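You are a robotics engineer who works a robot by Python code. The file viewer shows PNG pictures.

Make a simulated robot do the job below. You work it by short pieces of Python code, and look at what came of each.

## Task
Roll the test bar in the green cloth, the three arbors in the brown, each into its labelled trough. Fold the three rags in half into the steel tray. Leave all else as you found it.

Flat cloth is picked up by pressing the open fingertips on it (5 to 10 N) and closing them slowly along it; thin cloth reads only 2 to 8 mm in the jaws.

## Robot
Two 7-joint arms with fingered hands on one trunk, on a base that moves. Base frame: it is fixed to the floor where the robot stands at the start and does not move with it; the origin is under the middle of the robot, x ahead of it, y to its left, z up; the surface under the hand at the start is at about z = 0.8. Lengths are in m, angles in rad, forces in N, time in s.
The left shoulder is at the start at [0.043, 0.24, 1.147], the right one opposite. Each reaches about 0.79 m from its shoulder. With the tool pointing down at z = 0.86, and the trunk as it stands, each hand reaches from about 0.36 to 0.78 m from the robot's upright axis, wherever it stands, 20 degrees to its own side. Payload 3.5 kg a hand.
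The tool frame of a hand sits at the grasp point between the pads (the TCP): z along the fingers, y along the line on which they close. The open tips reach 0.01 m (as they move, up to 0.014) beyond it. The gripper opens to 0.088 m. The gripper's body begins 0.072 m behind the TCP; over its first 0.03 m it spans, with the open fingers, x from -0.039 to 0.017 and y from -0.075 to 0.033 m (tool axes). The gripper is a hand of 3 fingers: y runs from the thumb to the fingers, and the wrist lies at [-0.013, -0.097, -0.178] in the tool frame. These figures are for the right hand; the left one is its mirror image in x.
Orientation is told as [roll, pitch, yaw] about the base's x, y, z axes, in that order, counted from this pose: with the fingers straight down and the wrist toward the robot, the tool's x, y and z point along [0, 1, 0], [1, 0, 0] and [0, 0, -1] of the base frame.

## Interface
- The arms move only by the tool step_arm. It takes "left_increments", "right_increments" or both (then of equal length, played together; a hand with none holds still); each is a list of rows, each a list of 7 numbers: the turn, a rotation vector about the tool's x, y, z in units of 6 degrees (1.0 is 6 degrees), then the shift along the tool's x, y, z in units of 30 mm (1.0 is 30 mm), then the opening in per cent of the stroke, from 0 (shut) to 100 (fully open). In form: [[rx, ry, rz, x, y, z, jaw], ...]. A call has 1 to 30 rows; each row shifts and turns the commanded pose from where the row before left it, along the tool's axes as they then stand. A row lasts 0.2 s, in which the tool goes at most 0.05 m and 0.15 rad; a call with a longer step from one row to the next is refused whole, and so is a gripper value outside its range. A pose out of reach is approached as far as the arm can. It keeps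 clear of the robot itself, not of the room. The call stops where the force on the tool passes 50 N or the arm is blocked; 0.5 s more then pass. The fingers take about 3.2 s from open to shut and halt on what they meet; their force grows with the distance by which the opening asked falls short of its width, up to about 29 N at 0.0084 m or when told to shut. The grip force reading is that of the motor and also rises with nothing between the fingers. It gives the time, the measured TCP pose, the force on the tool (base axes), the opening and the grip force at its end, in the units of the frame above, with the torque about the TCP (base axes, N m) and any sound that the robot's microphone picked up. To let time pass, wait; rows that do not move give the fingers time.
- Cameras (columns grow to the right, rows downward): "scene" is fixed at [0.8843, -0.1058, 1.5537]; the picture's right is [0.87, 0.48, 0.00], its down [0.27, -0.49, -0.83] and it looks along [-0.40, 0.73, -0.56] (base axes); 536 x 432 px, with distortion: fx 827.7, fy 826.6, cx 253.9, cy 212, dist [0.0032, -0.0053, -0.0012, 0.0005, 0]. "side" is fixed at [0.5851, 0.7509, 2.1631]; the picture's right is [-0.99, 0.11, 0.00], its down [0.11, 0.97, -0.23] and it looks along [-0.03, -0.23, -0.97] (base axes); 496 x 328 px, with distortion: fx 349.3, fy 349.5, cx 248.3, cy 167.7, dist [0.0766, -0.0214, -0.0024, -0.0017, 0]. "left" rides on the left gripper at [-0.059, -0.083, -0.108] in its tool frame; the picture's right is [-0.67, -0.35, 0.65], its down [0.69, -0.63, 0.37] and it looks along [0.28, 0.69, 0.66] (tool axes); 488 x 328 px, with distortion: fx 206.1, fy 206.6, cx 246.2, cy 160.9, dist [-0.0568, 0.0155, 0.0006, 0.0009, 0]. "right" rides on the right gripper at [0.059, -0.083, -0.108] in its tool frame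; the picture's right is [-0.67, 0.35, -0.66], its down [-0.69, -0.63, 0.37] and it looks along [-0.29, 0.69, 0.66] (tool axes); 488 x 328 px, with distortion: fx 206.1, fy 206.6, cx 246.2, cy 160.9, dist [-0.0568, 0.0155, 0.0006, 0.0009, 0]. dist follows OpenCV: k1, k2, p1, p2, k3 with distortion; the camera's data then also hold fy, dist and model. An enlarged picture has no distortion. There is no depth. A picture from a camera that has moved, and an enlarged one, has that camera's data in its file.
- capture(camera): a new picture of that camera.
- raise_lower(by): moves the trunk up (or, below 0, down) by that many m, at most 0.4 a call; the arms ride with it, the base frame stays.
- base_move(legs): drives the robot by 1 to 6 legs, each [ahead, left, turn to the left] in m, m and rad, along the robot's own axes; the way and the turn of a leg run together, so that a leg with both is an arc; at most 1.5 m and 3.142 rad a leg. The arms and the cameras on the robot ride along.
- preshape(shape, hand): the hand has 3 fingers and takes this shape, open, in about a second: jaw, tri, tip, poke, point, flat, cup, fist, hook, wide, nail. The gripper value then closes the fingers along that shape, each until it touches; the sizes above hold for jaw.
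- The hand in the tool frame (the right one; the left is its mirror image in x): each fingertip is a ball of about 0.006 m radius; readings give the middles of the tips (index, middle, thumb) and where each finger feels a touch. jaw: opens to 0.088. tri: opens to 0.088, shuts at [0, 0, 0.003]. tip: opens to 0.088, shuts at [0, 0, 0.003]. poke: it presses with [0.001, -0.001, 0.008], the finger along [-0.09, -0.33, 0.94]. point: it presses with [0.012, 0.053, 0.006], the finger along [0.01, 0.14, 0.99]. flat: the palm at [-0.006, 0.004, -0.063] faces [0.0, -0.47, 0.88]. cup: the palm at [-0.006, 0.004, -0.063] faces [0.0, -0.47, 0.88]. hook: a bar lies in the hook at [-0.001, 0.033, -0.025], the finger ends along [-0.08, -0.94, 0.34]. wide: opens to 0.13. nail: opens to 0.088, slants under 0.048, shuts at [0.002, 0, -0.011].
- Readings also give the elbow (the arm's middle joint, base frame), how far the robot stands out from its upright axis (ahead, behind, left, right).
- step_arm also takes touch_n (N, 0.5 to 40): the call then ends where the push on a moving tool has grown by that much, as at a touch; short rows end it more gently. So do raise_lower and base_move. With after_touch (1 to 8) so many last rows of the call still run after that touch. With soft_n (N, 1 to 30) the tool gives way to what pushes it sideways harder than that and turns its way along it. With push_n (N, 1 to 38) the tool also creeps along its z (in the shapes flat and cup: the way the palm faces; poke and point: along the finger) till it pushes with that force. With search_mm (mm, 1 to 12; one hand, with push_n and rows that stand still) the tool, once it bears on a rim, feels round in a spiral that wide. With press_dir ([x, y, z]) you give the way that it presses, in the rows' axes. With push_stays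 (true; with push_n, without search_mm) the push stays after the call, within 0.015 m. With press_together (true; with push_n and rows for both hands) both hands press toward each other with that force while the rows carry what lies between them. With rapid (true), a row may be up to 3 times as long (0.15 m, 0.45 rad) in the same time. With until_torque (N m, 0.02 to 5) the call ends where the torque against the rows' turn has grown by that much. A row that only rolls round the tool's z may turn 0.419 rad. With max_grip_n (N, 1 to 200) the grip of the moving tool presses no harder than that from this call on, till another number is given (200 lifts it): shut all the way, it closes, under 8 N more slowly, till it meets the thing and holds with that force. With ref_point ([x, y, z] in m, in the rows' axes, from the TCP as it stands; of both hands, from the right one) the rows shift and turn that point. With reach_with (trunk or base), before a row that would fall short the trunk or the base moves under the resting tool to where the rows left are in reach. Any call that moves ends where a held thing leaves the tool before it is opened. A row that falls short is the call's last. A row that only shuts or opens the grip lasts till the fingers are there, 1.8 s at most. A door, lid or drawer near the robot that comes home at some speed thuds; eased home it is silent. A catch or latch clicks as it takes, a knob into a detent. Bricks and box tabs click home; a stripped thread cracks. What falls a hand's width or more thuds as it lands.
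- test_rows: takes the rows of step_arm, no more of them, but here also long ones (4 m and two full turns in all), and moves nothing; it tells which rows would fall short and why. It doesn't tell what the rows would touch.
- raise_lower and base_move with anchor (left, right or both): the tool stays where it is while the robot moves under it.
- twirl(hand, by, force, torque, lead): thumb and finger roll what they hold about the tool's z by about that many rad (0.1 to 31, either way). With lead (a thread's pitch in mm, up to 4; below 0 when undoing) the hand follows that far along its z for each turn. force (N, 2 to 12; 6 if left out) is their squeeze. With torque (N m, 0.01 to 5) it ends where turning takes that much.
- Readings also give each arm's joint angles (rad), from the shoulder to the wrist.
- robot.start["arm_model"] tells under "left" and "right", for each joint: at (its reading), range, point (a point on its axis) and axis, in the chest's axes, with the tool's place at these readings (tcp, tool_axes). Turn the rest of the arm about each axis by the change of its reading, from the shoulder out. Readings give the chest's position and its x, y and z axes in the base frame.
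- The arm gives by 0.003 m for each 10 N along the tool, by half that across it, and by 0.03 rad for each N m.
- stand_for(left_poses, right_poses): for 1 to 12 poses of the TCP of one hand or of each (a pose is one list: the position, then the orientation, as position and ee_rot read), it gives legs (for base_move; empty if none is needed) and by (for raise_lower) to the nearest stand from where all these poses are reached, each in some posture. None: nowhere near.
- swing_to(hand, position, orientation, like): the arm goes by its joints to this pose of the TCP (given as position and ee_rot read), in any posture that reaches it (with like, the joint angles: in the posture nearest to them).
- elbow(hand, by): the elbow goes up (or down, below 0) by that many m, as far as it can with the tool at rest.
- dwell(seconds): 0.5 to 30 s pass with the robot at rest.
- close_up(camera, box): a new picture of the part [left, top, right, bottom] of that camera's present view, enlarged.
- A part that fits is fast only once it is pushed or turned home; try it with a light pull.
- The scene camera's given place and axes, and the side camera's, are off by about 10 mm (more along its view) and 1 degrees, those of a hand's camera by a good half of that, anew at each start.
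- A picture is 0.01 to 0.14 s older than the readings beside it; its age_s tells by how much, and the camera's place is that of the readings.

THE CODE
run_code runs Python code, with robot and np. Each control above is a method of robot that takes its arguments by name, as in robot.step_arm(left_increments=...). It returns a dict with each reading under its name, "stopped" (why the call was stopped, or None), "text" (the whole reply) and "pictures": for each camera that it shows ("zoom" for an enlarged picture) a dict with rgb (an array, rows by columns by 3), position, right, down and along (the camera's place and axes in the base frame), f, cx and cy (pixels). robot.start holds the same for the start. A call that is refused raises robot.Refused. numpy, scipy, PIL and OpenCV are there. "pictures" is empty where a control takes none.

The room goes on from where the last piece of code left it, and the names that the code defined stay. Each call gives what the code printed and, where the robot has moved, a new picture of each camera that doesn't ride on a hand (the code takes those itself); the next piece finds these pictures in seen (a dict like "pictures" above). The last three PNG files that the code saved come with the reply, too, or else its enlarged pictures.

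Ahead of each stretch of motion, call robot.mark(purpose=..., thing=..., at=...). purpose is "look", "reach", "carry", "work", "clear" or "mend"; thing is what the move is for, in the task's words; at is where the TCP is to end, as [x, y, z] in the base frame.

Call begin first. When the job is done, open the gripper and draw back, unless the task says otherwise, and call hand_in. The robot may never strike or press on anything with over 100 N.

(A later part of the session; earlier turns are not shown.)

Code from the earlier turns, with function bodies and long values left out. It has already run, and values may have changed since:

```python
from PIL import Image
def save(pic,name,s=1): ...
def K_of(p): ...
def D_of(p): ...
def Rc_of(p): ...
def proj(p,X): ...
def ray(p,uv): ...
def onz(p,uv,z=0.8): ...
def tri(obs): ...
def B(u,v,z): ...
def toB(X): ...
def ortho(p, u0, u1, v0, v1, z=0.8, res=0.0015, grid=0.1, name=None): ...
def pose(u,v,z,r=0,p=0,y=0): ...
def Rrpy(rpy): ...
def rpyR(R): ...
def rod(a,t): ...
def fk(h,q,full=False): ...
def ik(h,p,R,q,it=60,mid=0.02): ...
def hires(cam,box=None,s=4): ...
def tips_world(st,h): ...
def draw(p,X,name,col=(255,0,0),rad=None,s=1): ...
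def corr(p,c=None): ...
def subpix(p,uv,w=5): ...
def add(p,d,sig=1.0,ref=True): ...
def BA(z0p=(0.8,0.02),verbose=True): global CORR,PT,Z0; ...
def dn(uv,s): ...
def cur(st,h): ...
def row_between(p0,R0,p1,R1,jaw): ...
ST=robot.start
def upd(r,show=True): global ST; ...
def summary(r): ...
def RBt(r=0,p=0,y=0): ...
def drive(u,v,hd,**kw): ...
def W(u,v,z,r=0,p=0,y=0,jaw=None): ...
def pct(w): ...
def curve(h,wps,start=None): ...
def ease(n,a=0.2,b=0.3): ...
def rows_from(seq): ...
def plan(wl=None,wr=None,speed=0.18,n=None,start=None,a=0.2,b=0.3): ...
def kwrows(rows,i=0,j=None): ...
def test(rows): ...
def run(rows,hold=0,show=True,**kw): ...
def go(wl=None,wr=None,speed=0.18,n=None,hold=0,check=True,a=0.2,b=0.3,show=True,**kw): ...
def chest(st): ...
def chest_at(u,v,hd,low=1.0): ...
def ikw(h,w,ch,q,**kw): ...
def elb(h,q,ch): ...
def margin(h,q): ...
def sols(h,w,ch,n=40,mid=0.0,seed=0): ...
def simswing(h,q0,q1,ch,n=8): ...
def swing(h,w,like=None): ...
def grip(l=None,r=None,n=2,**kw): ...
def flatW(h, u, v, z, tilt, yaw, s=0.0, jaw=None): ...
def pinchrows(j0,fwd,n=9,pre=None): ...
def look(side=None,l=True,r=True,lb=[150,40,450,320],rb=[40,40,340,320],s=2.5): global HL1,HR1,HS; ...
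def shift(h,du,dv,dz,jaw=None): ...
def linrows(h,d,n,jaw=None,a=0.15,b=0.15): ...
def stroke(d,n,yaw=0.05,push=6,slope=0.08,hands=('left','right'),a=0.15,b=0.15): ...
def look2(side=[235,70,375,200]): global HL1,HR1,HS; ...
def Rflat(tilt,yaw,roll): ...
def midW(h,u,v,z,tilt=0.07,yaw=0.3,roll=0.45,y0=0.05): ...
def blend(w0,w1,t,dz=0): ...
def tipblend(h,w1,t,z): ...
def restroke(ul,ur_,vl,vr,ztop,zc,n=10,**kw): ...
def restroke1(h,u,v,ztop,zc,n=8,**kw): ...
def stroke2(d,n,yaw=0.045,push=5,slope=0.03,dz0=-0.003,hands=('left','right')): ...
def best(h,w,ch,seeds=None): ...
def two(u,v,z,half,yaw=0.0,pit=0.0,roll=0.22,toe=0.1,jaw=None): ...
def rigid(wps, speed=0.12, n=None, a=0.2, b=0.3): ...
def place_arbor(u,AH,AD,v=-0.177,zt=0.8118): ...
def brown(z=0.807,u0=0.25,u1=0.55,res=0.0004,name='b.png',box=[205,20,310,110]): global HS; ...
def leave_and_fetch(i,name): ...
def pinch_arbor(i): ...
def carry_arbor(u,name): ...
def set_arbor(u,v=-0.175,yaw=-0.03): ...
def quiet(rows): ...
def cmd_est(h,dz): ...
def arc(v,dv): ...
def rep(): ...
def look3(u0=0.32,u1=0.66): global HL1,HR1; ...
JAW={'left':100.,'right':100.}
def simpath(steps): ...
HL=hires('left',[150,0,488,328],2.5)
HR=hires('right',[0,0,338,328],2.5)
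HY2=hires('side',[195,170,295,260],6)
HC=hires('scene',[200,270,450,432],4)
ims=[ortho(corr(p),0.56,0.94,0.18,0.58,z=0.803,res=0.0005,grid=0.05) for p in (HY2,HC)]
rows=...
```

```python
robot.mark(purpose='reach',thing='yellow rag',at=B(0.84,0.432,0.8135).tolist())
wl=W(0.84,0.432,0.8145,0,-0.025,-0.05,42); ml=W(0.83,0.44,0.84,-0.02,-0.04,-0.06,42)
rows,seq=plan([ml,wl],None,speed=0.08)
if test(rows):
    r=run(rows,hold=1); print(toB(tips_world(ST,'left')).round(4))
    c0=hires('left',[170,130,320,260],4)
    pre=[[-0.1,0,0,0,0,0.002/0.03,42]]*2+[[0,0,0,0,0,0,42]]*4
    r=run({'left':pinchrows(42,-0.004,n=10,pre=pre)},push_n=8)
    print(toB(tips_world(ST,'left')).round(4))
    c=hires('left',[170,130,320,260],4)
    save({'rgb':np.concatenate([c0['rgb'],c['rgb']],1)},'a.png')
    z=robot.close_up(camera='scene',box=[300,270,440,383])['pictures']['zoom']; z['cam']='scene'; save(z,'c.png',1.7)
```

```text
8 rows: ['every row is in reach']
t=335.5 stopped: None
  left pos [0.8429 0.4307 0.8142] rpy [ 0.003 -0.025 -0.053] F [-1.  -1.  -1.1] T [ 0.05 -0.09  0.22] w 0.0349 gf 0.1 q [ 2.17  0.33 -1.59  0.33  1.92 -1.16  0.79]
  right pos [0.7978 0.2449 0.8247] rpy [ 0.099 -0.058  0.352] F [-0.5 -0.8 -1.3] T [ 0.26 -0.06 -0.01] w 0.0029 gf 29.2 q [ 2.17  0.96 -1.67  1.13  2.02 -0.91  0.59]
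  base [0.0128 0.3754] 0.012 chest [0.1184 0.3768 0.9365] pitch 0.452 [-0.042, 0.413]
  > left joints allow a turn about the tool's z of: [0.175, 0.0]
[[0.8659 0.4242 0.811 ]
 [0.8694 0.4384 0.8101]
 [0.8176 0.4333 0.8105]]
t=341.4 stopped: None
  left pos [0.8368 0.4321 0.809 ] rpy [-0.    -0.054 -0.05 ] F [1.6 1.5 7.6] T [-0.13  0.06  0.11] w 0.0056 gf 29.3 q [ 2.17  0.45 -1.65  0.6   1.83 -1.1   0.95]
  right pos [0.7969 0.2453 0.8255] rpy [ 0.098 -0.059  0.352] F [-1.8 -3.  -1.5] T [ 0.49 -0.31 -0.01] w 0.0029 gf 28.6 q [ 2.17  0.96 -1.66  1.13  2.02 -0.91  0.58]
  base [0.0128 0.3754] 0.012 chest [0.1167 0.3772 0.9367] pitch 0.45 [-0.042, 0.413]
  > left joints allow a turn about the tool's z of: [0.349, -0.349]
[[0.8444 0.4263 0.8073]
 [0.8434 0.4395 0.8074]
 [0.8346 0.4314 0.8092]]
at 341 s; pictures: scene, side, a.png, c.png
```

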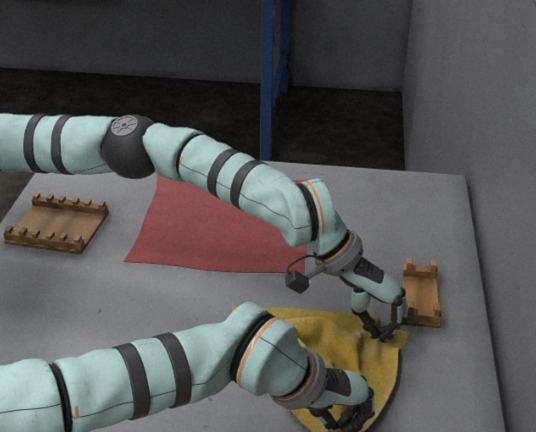

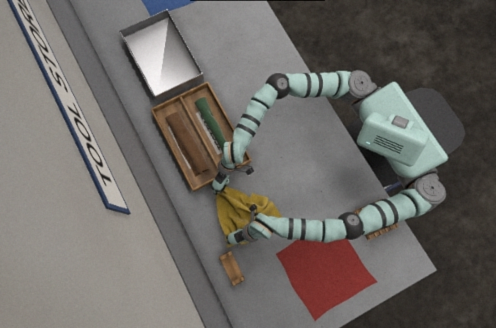

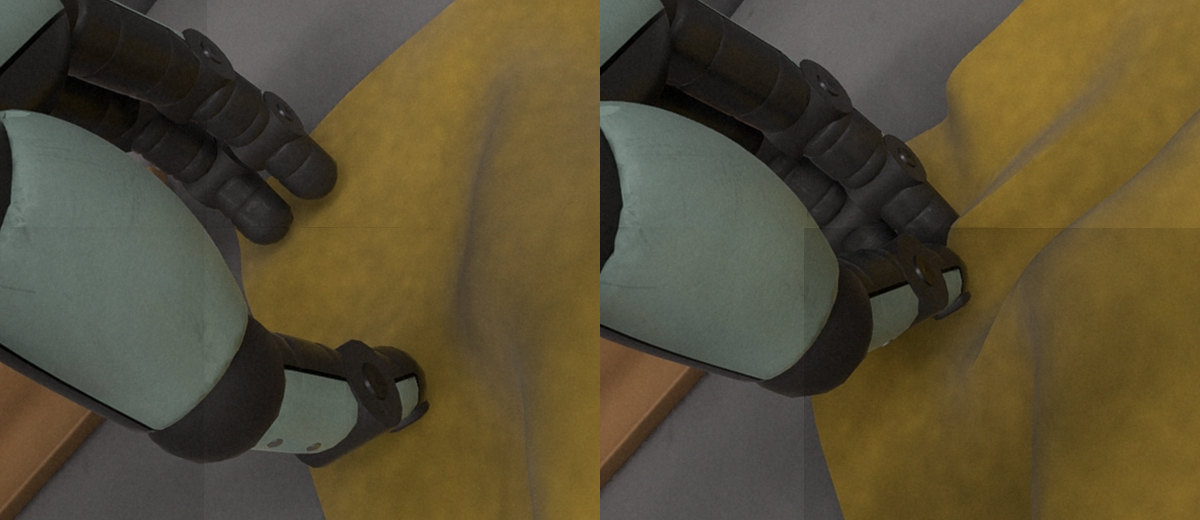

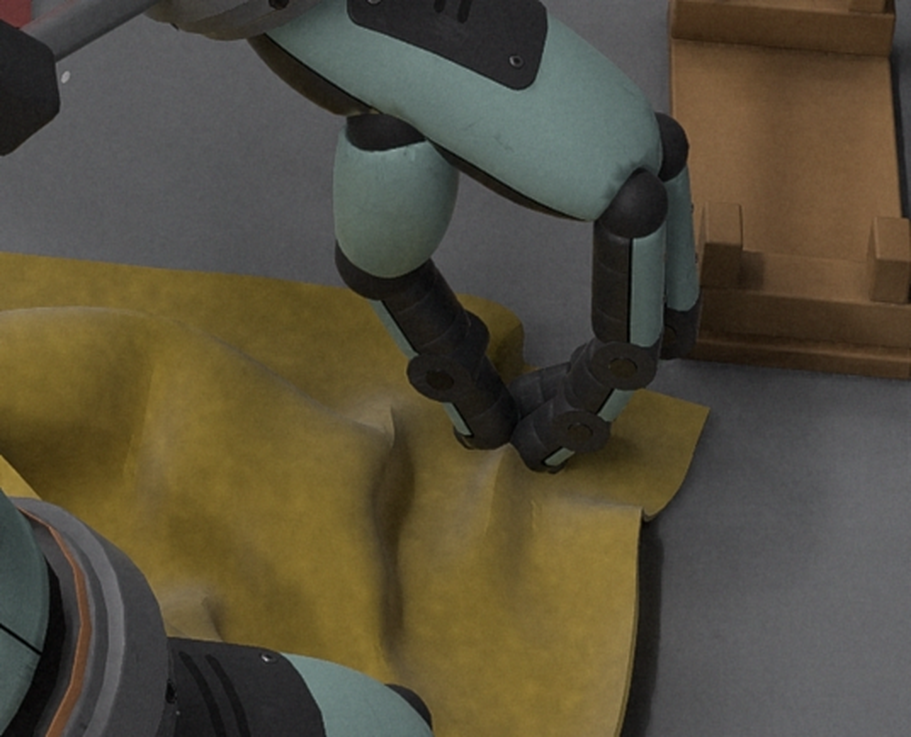

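```python
def pair(u,v,z,half,pit=0.0,yl=0.0,yr=0.0,rl=0.0,rr=0.0,jaw=None,du=0.0):
    return W(u+du,v+half,z,rl,pit,yl,jaw),W(u-du,v-half,z,rr,pit,yr,jaw)
def simseq(seq,every=3,ch=None):
    ch=chest(ST) if ch is None else ch
    for h in seq:
        q=np.array(ST[h+'_joint angles'])
        for i,w in enumerate(seq[h]):
            q,e=ikw(h,w,ch,q,it=25)
            if i%every==0 or i==len(seq[h])-1: print(h,toB(w[0]).round(3),q.round(2),'e%.3f'%e,'elb',elb(h,q,ch).round(2))
P1=pair(0.80,0.35,0.865,0.098,-0.12,-0.03,0.45,0,0.05,du=0.012)
P2=pair(0.72,0.355,0.97,0.102,-0.3,0,0.55,0,0.0,du=0.006)
P3=pair(0.60,0.36,1.07,0.103,-0.45,0,0.6,0,0.0,du=0.006)
rows,seq=plan([P1[0],P2[0],P3[0]],[P1[1],P2[1],P3[1]],speed=0.16,start={'left':cmd_est('left',-0.003),'right':cur(ST,'right')},a=0.3)
test(rows); simseq(seq,4)
```

```text
18 rows: ['every row is in reach']
left [0.837 0.432 0.806] [ 2.14  0.45 -1.58  0.58  1.77 -1.12  0.94] e0.000 elb [0.47 0.58 0.98]
left [0.816 0.447 0.857] [ 2.15  0.64 -1.42  0.92  1.59 -1.27  1.17] e0.000 elb [0.47 0.63 1.  ]
left [0.76  0.455 0.935] [ 2.2   0.86 -1.3   1.37  1.51 -1.51  1.5 ] e0.000 elb [0.45 0.69 1.03]
left [0.686 0.46  1.008] [ 2.28  1.   -1.19  1.7   1.58 -1.76  1.75] e0.000 elb [0.43 0.73 1.06]
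left [0.62  0.463 1.06 ] [ 2.4   1.08 -1.13  1.89  1.74 -1.96  1.92] e0.000 elb [0.4  0.74 1.09]
left [0.606 0.463 1.07 ] [ 2.43  1.1  -1.12  1.92  1.78 -2.    1.96] e0.000 elb [0.4  0.74 1.09]
right [0.797 0.245 0.826] [ 2.12  0.95 -1.58  1.11  1.98 -0.95  0.6 ] e0.000 elb [0.46 0.04 1.  ]
right [0.788 0.252 0.865] [ 2.06  0.98 -1.33  1.18  1.86 -1.08  0.58] e0.000 elb [0.45 0.02 0.99]
right [0.741 0.253 0.94 ] [ 2.06  1.15 -1.16  1.48  1.78 -1.15  0.7 ] e0.000 elb [ 0.43 -0.02  1.01]
right [0.672 0.254 1.011] [ 2.09  1.3  -1.01  1.75  1.8  -1.23  0.84] e0.000 elb [ 0.39 -0.05  1.03]
right [0.608 0.256 1.061] [ 2.13  1.4  -0.88  1.92  1.88 -1.33  0.98] e0.000 elb [ 0.37 -0.07  1.04]
right [0.594 0.257 1.07 ] [ 2.13  1.41 -0.84  1.95  1.9  -1.36  1.02] e0.000 elb [ 0.37 -0.07  1.04]
at 341 s; pictures: scene, side
```

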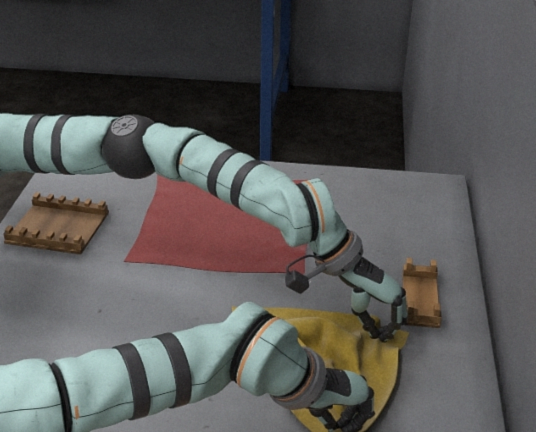

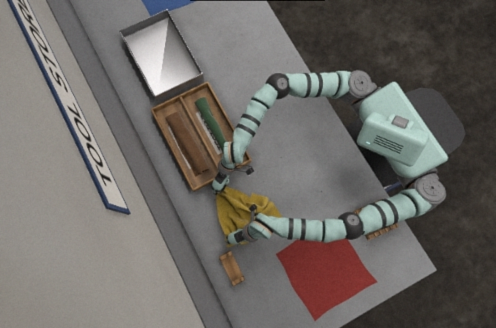

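```python
robot.mark(purpose='work',thing='yellow rag',at=P3[0][0].tolist())
r=run(rows,hold=3)
HL=hires('left',None,1.5); HR=hires('right',None,1.5)
save({'rgb':np.concatenate([HL['rgb'],HR['rgb']],1)},'a.png')
HC=hires('scene',[100,0,450,432],2); save(HC,'c.png')
HY2=hires('side',[210,140,340,260],6); save(HY2,'b.png')
```

```text
t=342.6 stopped: stopped in row 4 (left hand): the held thing left the tool; the commanded pose is now the measured one
  left pos [0.824  0.4431 0.8375] rpy [ 0.    -0.087 -0.038] F [ 0.3 -0.1 -1.9] T [-0.08 -0.05  0.03] w 0.0 gf 3.1 q [ 2.24  0.6  -1.68  0.85  1.77 -1.12  1.12]
  right pos [0.7932 0.2511 0.8508] rpy [ 0.068 -0.098  0.416] F [-2.8 -1.1 -0.8] T [ 0.29 -0.32 -0.25] w 0.0029 gf 28.8 q [ 2.22  0.98 -1.67  1.17  2.03 -0.9   0.54]
  base [0.0128 0.3754] 0.012 chest [0.1183 0.377  0.9373] pitch 0.451 [-0.042, 0.412]
  > left joints allow a turn about the tool's z of: [0.698, -0.524]
  > right joints allow a turn about the tool's z of: [1.571, -0.698]
  > stopped in row 4 (left hand): the held thing left the tool; the commanded pose is now the measured one
at 343 s; pictures: scene, side, a.png, c.png, b.png
```

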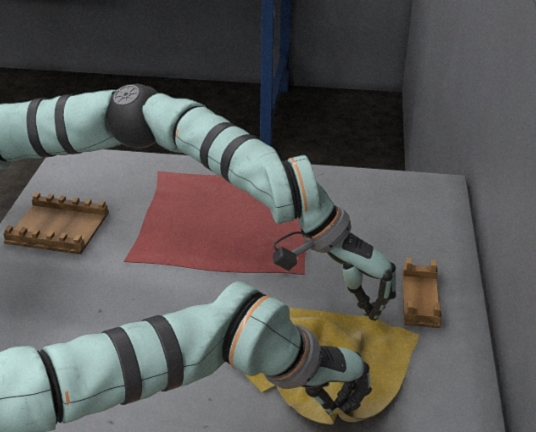

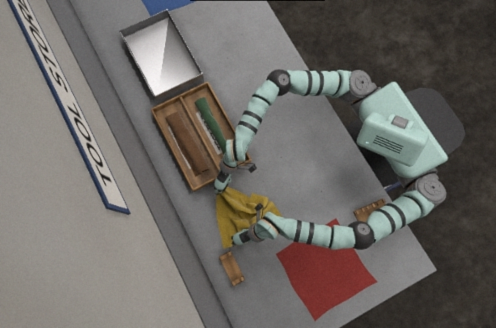

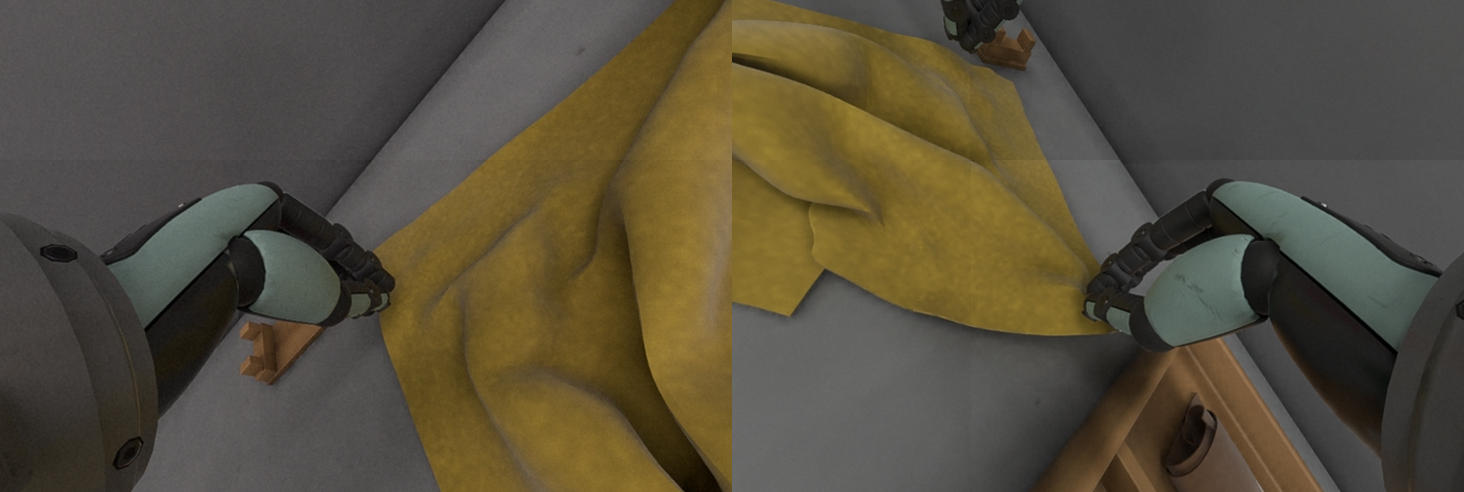

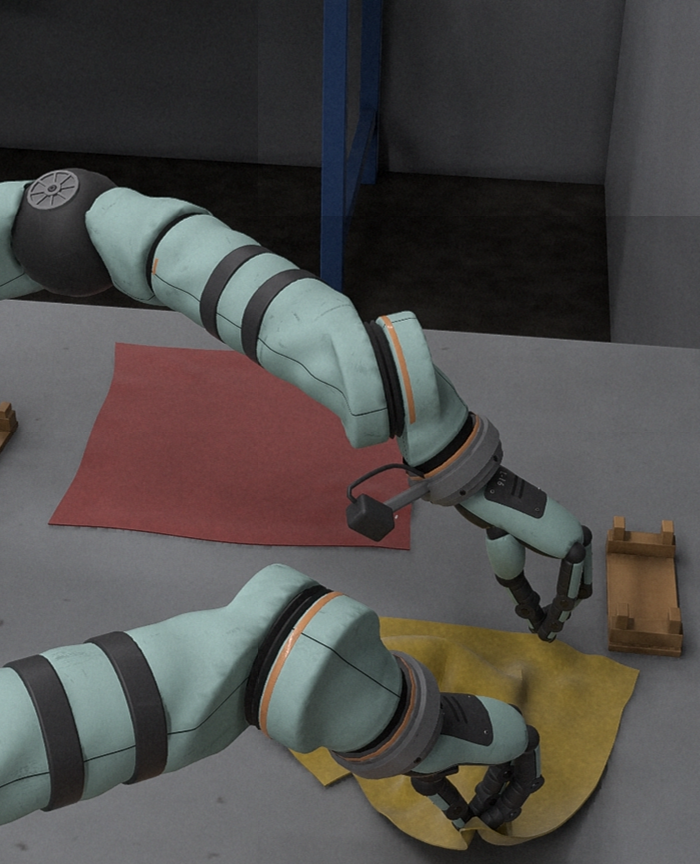

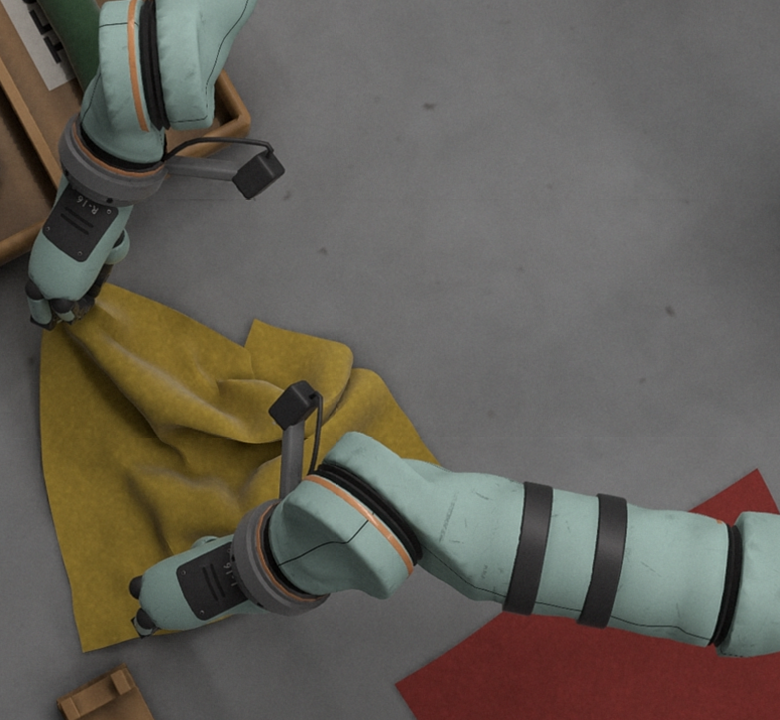

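```python
HY2=hires('side',[195,170,295,260],6); HC=hires('scene',[200,270,450,432],4)
ims=[ortho(corr(p),0.6,0.94,0.2,0.54,z=0.803,res=0.0005,grid=0.05) for p in (HY2,HC)]
Image.fromarray(np.concatenate(ims,1)).save('b.png')
```

```text
at 343 s; pictures: b.png
```

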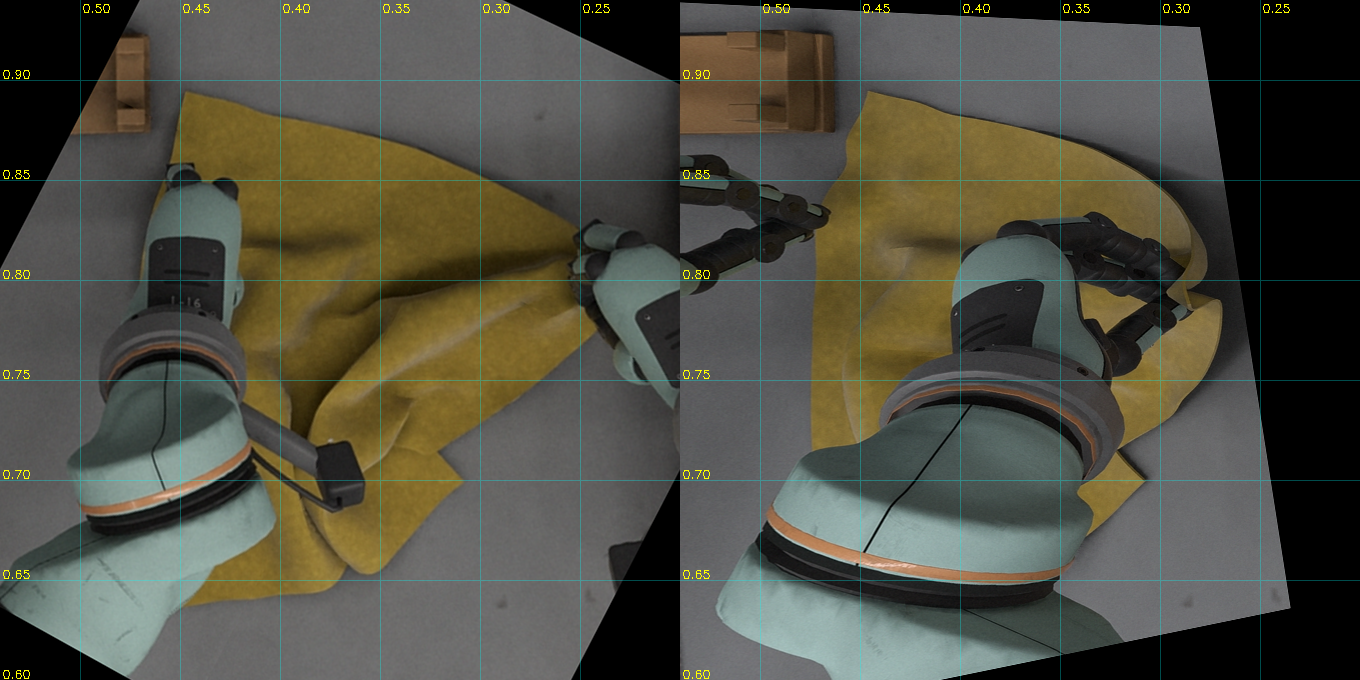

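```python
robot.mark(purpose='mend',thing='yellow rag',at=B(0.837,0.434,0.811).tolist())
JAW['left']=0
wl=W(0.837,0.434,0.8145,0,-0.02,-0.15,68); ml=W(0.832,0.437,0.832,0,-0.04,-0.12,66)
rows,seq=plan([ml,wl],None,n=10)
if test(rows):
    r=run(rows,hold=2); print(toB(tips_world(ST,'left')).round(4))
    z0=robot.close_up(camera='scene',box=[320,270,430,358])['pictures']['zoom']
    pre=[[-0.1,0,0,0,0,0.002/0.03,68]]*2+[[0,0,0,0,0,0,68]]*4
    rr=pre+[[0,0,0,0,-0.001/0.03,0,float(j)] for j in np.linspace(68,36,8)[1:]]+[[0,0,0,0,0,0,36]]
    r=run({'left':rr},push_n=8)
    print(toB(tips_world(ST,'left')).round(4),ST['left_fingertips'])
    c=hires('left',[170,130,320,260],4); save(c,'a.png',1.4)
    z=robot.close_up(camera='scene',box=[320,270,430,358])['pictures']['zoom']; save({'rgb':np.concatenate([z0['rgb'],z['rgb']],1)},'c.png',1.5)
```

```text
10 rows: ['every row is in reach']
t=345.6 stopped: None
  left pos [0.8385 0.4335 0.815 ] rpy [-0.    -0.019 -0.151] F [-0.7  1.1 -0.4] T [-0.31  0.    0.  ] w 0.0596 gf 0.0 q [ 2.15  0.42 -1.54  0.47  1.9  -1.14  0.72]
  right pos [0.7927 0.2508 0.851 ] rpy [ 0.068 -0.098  0.416] F [-2.6 -1.8 -1.2] T [ 0.36 -0.38 -0.15] w 0.0029 gf 29.6 q [ 2.22  0.98 -1.67  1.18  2.03 -0.9   0.54]
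  base [0.0128 0.3754] 0.012 chest [0.1179 0.3769 0.9374] pitch 0.45 [-0.042, 0.412]
  > left joints allow a turn about the tool's z of: [0.175, -0.175]
[[0.8741 0.4237 0.8126]
 [0.8756 0.4373 0.8116]
 [0.8033 0.4388 0.8118]]
t=348.8 stopped: None
  left pos [0.8296 0.4347 0.8112] rpy [-0.    -0.04  -0.149] F [ 3.8  0.4 10.8] T [-0.09  0.38 -0.18] w 0.032 gf 0.1 q [ 2.15  0.52 -1.58  0.68  1.83 -1.1   0.85]
  right pos [0.792  0.2507 0.8517] rpy [ 0.068 -0.098  0.416] F [-2.2 -2.   0.2] T [ 0.25 -0.19 -0.03] w 0.0029 gf 28.6 q [ 2.21  0.98 -1.67  1.17  2.03 -0.9   0.53]
  base [0.0128 0.3754] 0.012 chest [0.1162 0.3767 0.9378] pitch 0.448 [-0.042, 0.412]
  > left_touch: [-, -, [-0.0029, -0.0255, 0.0098]]
  > left joints allow a turn about the tool's z of: [0.349, -0.524]
[[0.8507 0.427  0.8085]
 [0.8527 0.44   0.8089]
 [0.8078 0.4374 0.8086]] [[-0.0045, 0.0218, 0.0036], [0.0087, 0.0219, 0.0032], [-0.0006, -0.0221, 0.0017]]
at 349 s; pictures: scene, side, a.png, c.png
```

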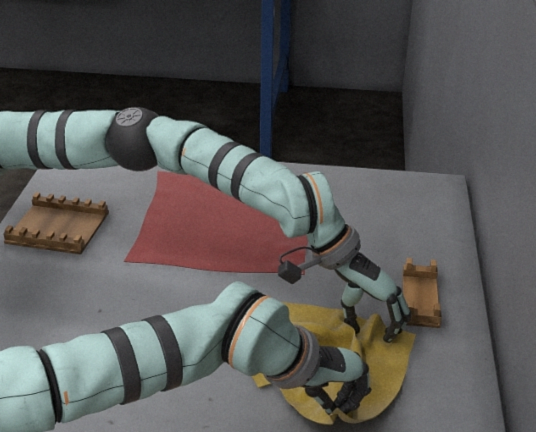

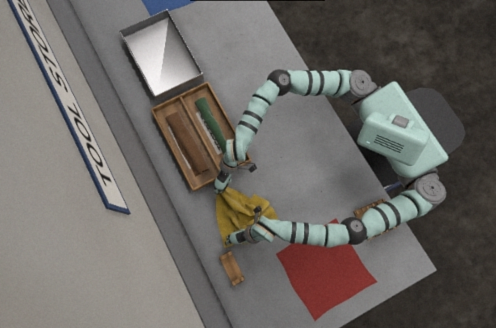

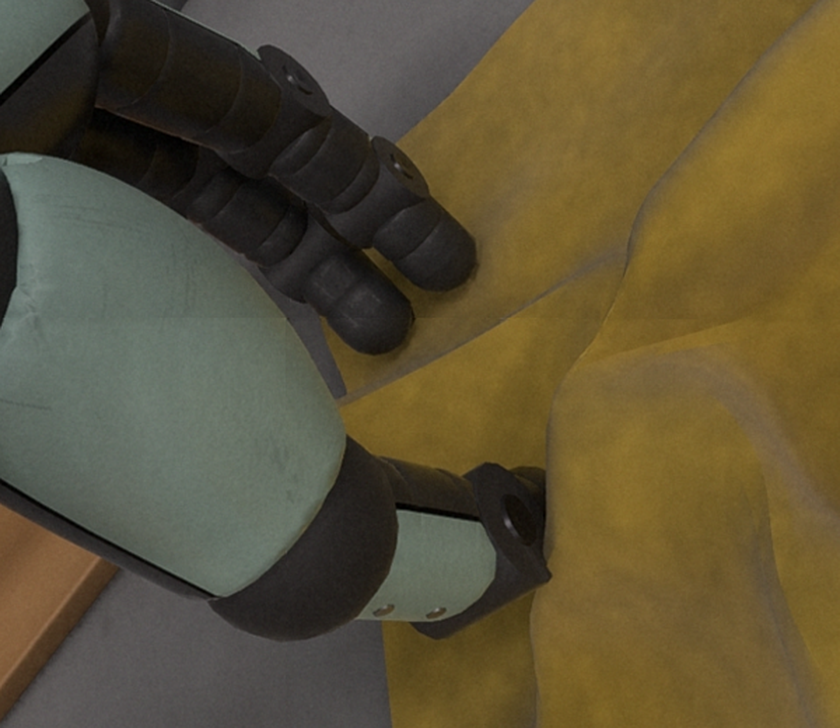

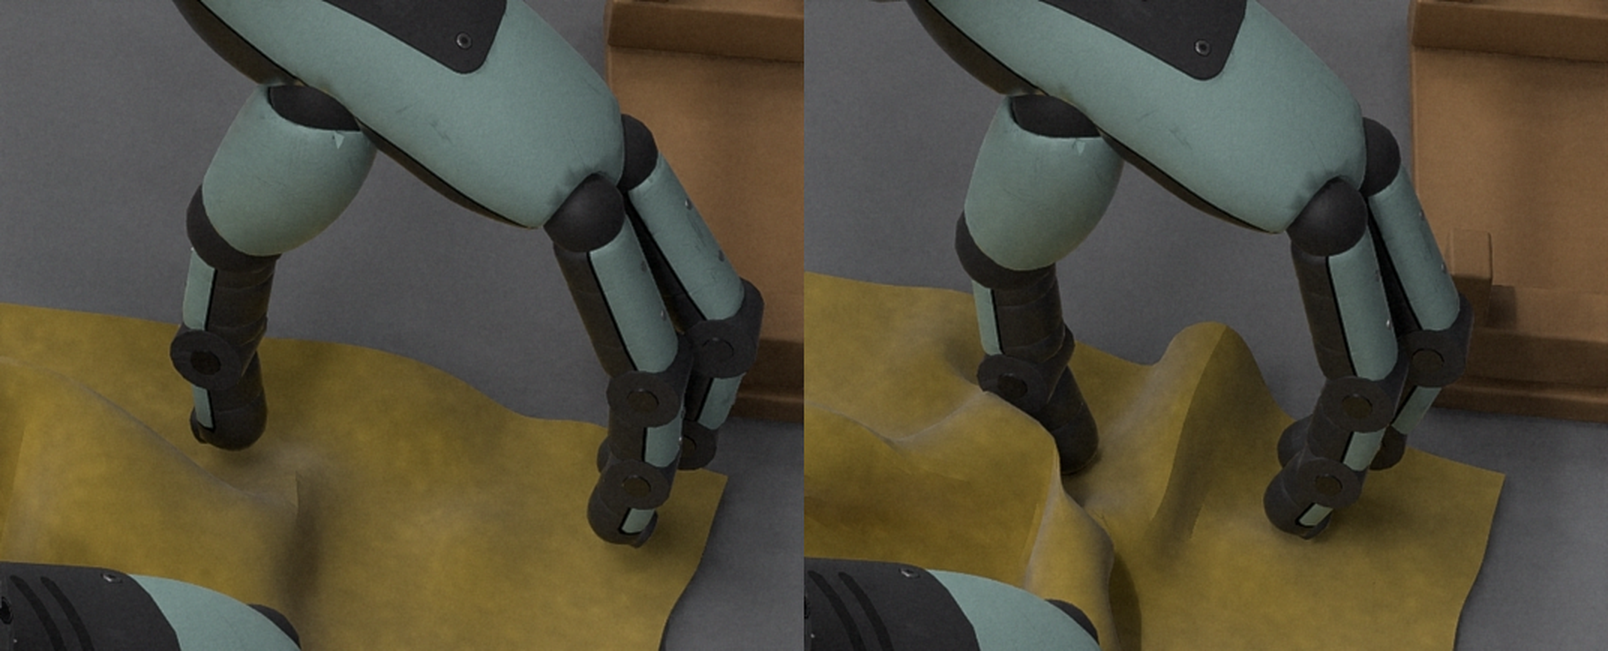

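```python
rr=[[0,0,0,0,-0.0015/0.03,0,float(j)] for j in np.linspace(36,62,5)[1:]]+[[0,0,0,0,0,0,62]]
r=run({'left':rr},show=False); print(toB(tips_world(ST,'left')).round(4))
z0=robot.close_up(camera='scene',box=[320,270,430,358])['pictures']['zoom']
pre=[[0.2,0,0,0,0,0,62]]*2+[[0,0,0,0,0,0,62]]*3
rr=pre+[[-0.015,0,0,0,0,0,float(j)] for j in np.linspace(62,28,9)[1:]]+[[0,0,0,0,0,0,28]]
r=run({'left':rr},push_n=9)
print(toB(tips_world(ST,'left')).round(4),ST['left_fingertips'])
c=hires('left',[170,130,320,260],4); save(c,'a.png',1.4)
z=robot.close_up(camera='scene',box=[320,270,430,358])['pictures']['zoom']; save({'rgb':np.concatenate([z0['rgb'],z['rgb']],1)},'c.png',1.5)
```

```text
[[0.8466 0.427  0.8088]
 [0.8492 0.4416 0.8083]
 [0.7861 0.4416 0.8081]]
t=353.7 stopped: None
  left pos [0.8239 0.4352 0.8103] rpy [ 0.005 -0.016 -0.149] F [0.7 0.5 8.5] T [-0.12 -0.14 -0.13] w 0.0542 gf 0.2 q [ 2.16  0.52 -1.58  0.69  1.84 -1.13  0.87]
  right pos [0.792  0.2509 0.8518] rpy [ 0.068 -0.098  0.416] F [-1.4 -2.9 -2.1] T [ 0.48 -0.35  0.  ] w 0.0029 gf 28.8 q [ 2.21  0.98 -1.67  1.17  2.03 -0.9   0.53]
  base [0.0128 0.3754] 0.012 chest [0.1161 0.3768 0.9377] pitch 0.448 [-0.042, 0.412]
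  > left joints allow a turn about the tool's z of: [0.349, -0.524]
[[0.856  0.4255 0.8059]
 [0.8591 0.4399 0.808 ]
 [0.7906 0.4406 0.8079]] [[-0.0048, 0.0331, 0.0049], [0.0099, 0.034, 0.0029], [0.0004, -0.0338, 0.0019]]
at 354 s; pictures: scene, side, a.png, c.png
```

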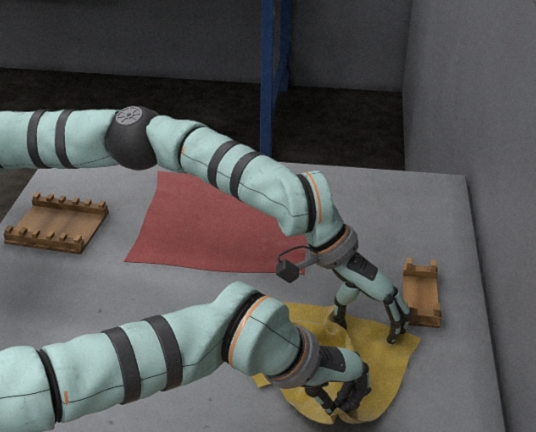

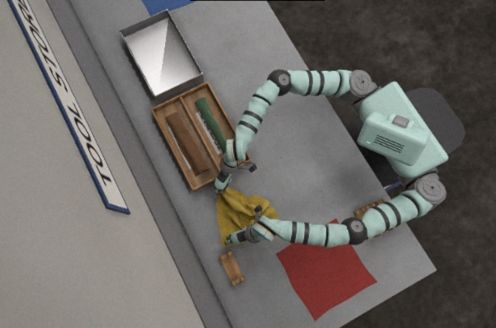

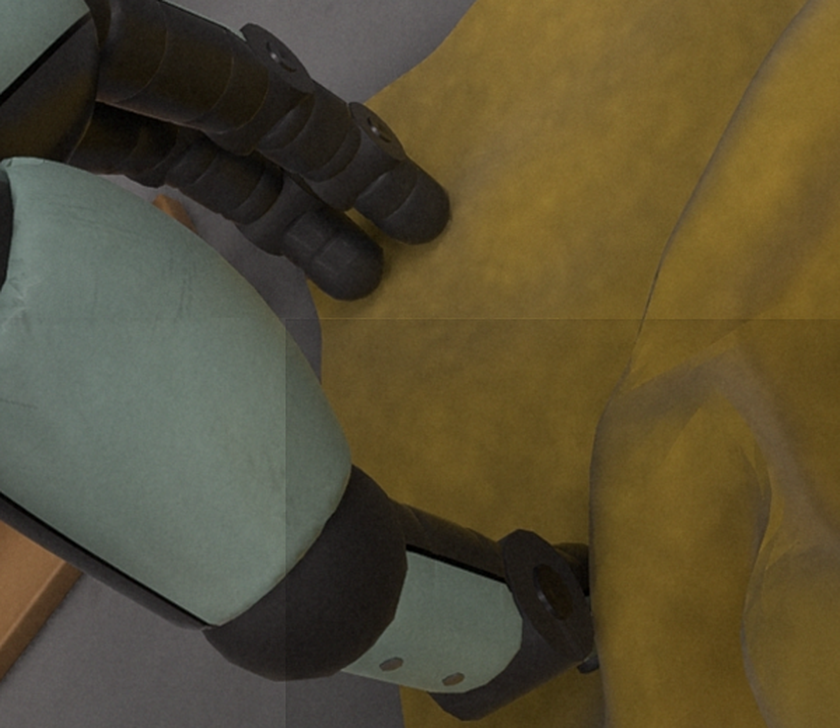

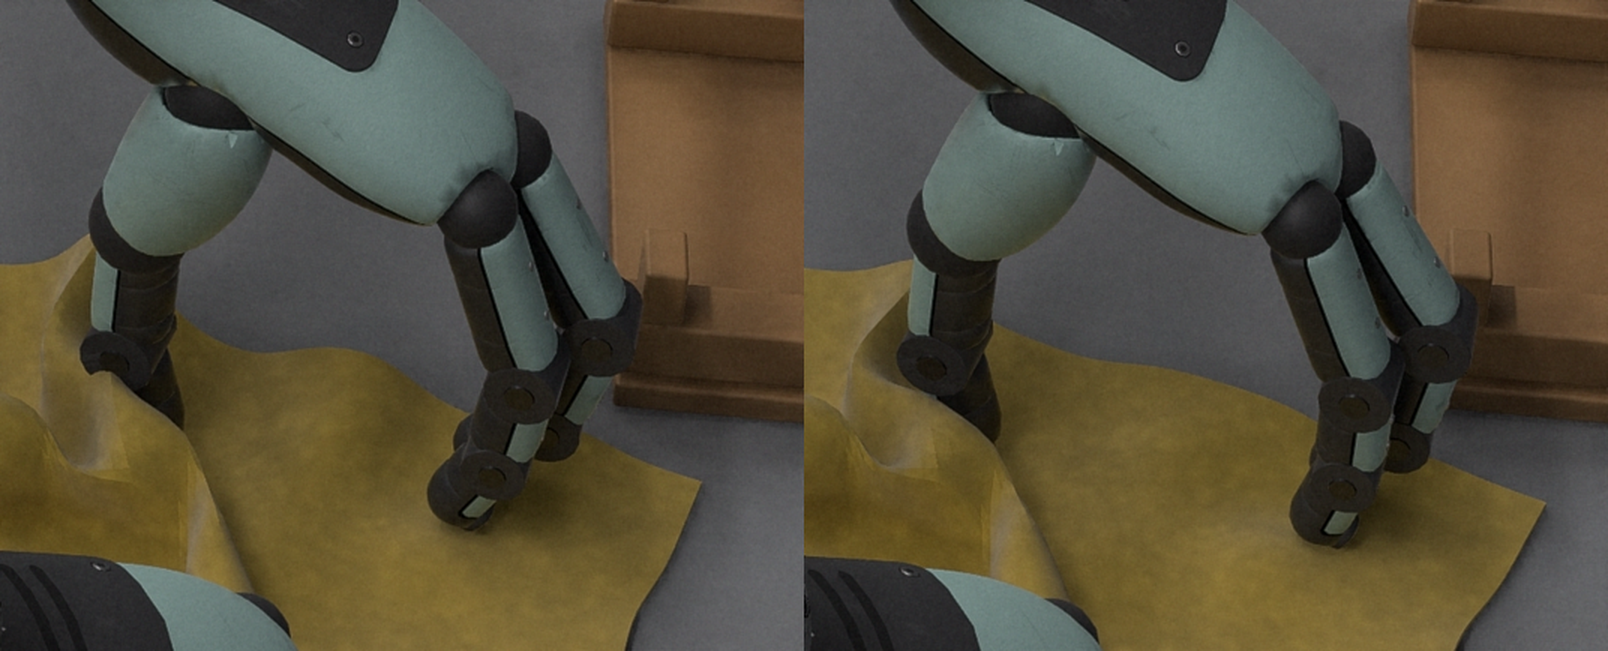

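```python
print(ST['text']); print(np.round(rr,3)); print(JAW)
```

```text
clock: 353.7
left_position: [0.6101, 0.7043, 0.8103]
left_ee_rot: [0.005, -0.016, 0.222]
left_ft_force: [0.5, 0.7, 8.5]
left_ft_torque: [-0.06, -0.17, -0.13]
left_gripper_width: 0.0542
left_gripper_force: 0.2
left_shape: jaw
left_fingertips: [[-0.0048, 0.0331, 0.0049], [0.0099, 0.034, 0.0029], [0.0004, -0.0338, 0.0019]]
left_joint angles: [2.157, 0.52, -1.58, 0.689, 1.843, -1.133, 0.866]
left_elbow: [0.221, 0.731, 0.988]
right_position: [0.6471, 0.521, 0.8518]
right_ee_rot: [0.068, -0.098, 0.787]
right_ft_force: [-0.3, -3.2, -2.1]
right_ft_torque: [0.57, -0.15, 0.0]
right_gripper_width: 0.0029
right_gripper_force: 28.8
right_shape: jaw
right_fingertips: [[0.0034, 0.0024, 0.0022], [-0.0053, 0.0064, 0.0022], [0.0018, -0.0047, 0.0005]]
right_joint angles: [2.213, 0.981, -1.669, 1.168, 2.033, -0.901, 0.534]
right_elbow: [0.403, 0.195, 1.028]
left joints allow a turn about the tool's z of: [0.349, -0.524]
trunk travel left (down, up): [-0.042, 0.412]
robot x, y, heading: [-0.1242, 0.3545, 0.383]
stands out: [0.87, 0.26, 0.3, 0.42]
chest position: [-0.0284, 0.3933, 0.9377]
chest axes: [[0.8348, 0.3395, -0.4335], [-0.3765, 0.9264, 0.0007], [0.4018, 0.1626, 0.9012]]
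[[ 0.2    0.     0.     0.     0.     0.    62.   ]
 [ 0.2    0.     0.     0.     0.     0.    62.   ]
 [ 0.     0.     0.     0.     0.     0.    62.   ]
 [ 0.     0.     0.     0.     0.     0.    62.   ]
 [ 0.     0.     0.     0.     0.     0.    62.   ]
 [-0.015  0.     0.     0.     0.     0.    57.75 ]
 [-0.015  0.     0.     0.     0.     0.    53.5  ]
 [-0.015  0.     0.     0.     0.     0.    49.25 ]
 [-0.015  0.     0.     0.     0.     0.    45.   ]
 [-0.015  0.     0.     0.     0.     0.    40.75 ]
 [-0.015  0.     0.     0.     0.     0.    36.5  ]
 [-0.015  0.     0.     0.     0.     0.    32.25 ]
 [-0.015  0.     0.     0.     0.     0.    28.   ]
 [ 0.     0.     0.     0.     0.     0.    28.   ]]
{'left': 28, 'right': 0.0}
at 354 s; pictures: none, as the robot has not moved
```

```python
rr=[[0,0,0,0,0,0,62]]+[[0,0,0,0,0.0005/0.03,0,float(j)] for j in np.linspace(62,28,8)[1:]]+[[0,0,0,0,0,0,28]]
r=run({'left':rr},push_n=8)
print(toB(tips_world(ST,'left')).round(4),ST['left_fingertips'])
c=hires('left',[170,130,320,260],4); save(c,'a.png',1.4)
z=robot.close_up(camera='scene',box=[320,270,430,358])['pictures']['zoom']; save(z,'c.png',1.5)
```

```text
t=358.4 stopped: None
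  left pos [0.8274 0.4352 0.8107] rpy [ 0.003 -0.014 -0.148] F [-0.1  0.8  9.5] T [-0.24 -0.04 -0.16] w 0.0274 gf 3.8 q [ 2.15  0.49 -1.56  0.63  1.86 -1.14  0.83]
  right pos [0.7916 0.251  0.8521] rpy [ 0.066 -0.099  0.416] F [-0.6 -1.8 -0.8] T [ 0.3  -0.09  0.02] w 0.0029 gf 29.4 q [ 2.21  0.98 -1.67  1.17  2.03 -0.9   0.53]
  base [0.0128 0.3754] 0.012 chest [0.1158 0.3769 0.9377] pitch 0.448 [-0.042, 0.412]
  > left joints allow a turn about the tool's z of: [0.349, -0.349]
[[0.8476 0.4274 0.8073]
 [0.8488 0.4412 0.8076]
 [0.8066 0.4374 0.8082]] [[-0.0048, 0.0211, 0.0037], [0.009, 0.0203, 0.0034], [-0.0009, -0.0209, 0.0022]]
at 358 s; pictures: scene, side, a.png, c.png
```

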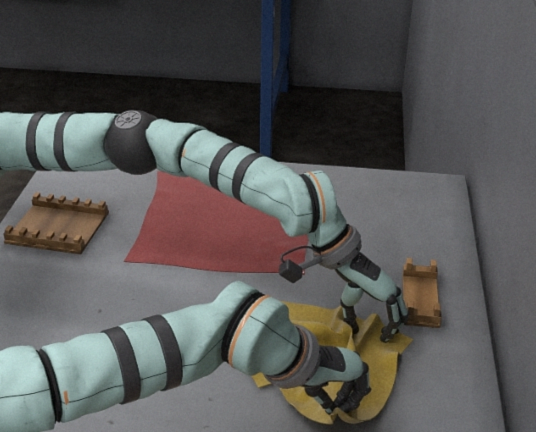

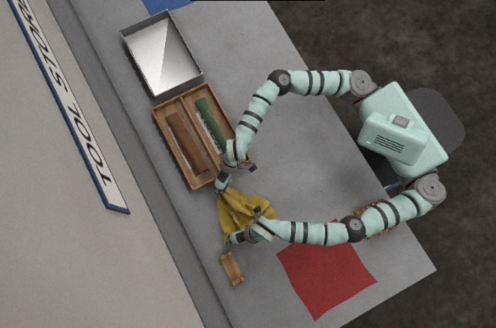

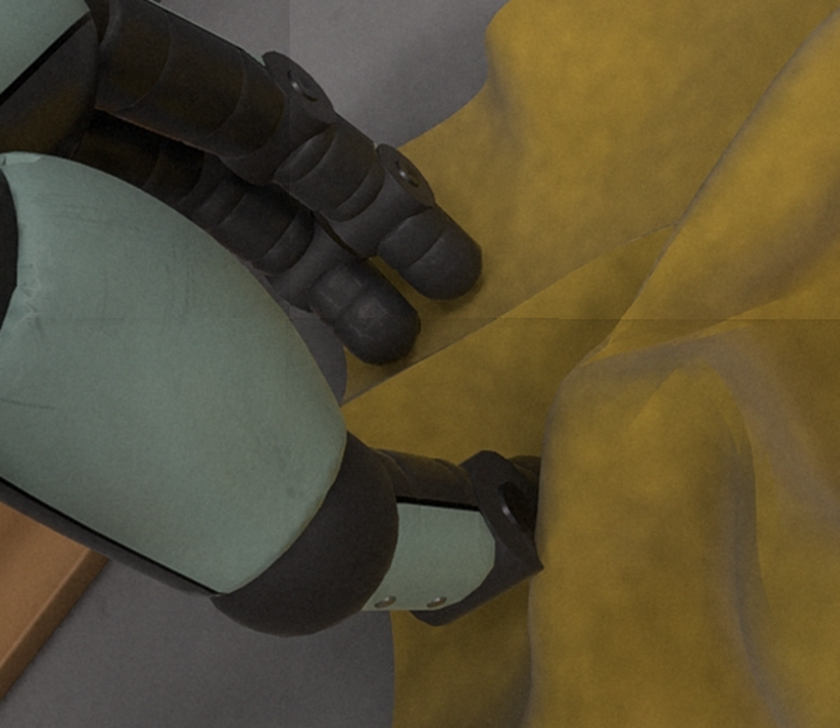

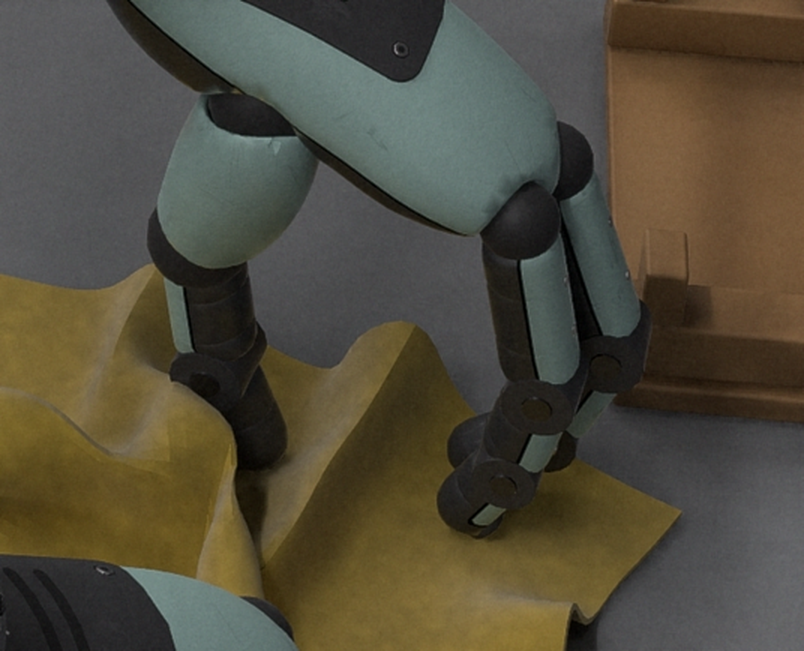

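```python
rr=[[0,0,0,0,0,0,float(j)] for j in np.linspace(28,0,8)[1:]]+[[0,0,0,0,0,0,0.]]*3
r=run({'left':rr},push_n=8)
print(toB(tips_world(ST,'left')).round(4),ST['left_fingertips'])
c=hires('left',[170,130,320,260],4); save(c,'a.png',1.4)
z=robot.close_up(camera='scene',box=[320,270,430,358])['pictures']['zoom']; save(z,'c.png',1.5)
```

```text
t=361.3 stopped: None
  left pos [0.828  0.4348 0.8091] rpy [ 0.002 -0.014 -0.148] F [0.  0.6 7.3] T [-0.25 -0.18 -0.08] w 0.0049 gf 29.5 q [ 2.15  0.49 -1.56  0.63  1.85 -1.13  0.83]
  right pos [0.7919 0.2508 0.8521] rpy [ 0.068 -0.099  0.416] F [-0.9 -2.2 -0.9] T [ 0.4  -0.13 -0.06] w 0.0029 gf 29.0 q [ 2.21  0.98 -1.67  1.17  2.03 -0.9   0.53]
  base [0.0128 0.3754] 0.012 chest [0.1161 0.3767 0.9377] pitch 0.448 [-0.042, 0.412]
  > left joints allow a turn about the tool's z of: [0.349, -0.349]
[[0.8346 0.4281 0.8068]
 [0.8345 0.4435 0.8075]
 [0.8248 0.4358 0.8097]] [[-0.0057, 0.0075, 0.0024], [0.0096, 0.0051, 0.0017], [0.0005, -0.0033, -0.0006]]
at 361 s; pictures: scene, side, a.png, c.png
```

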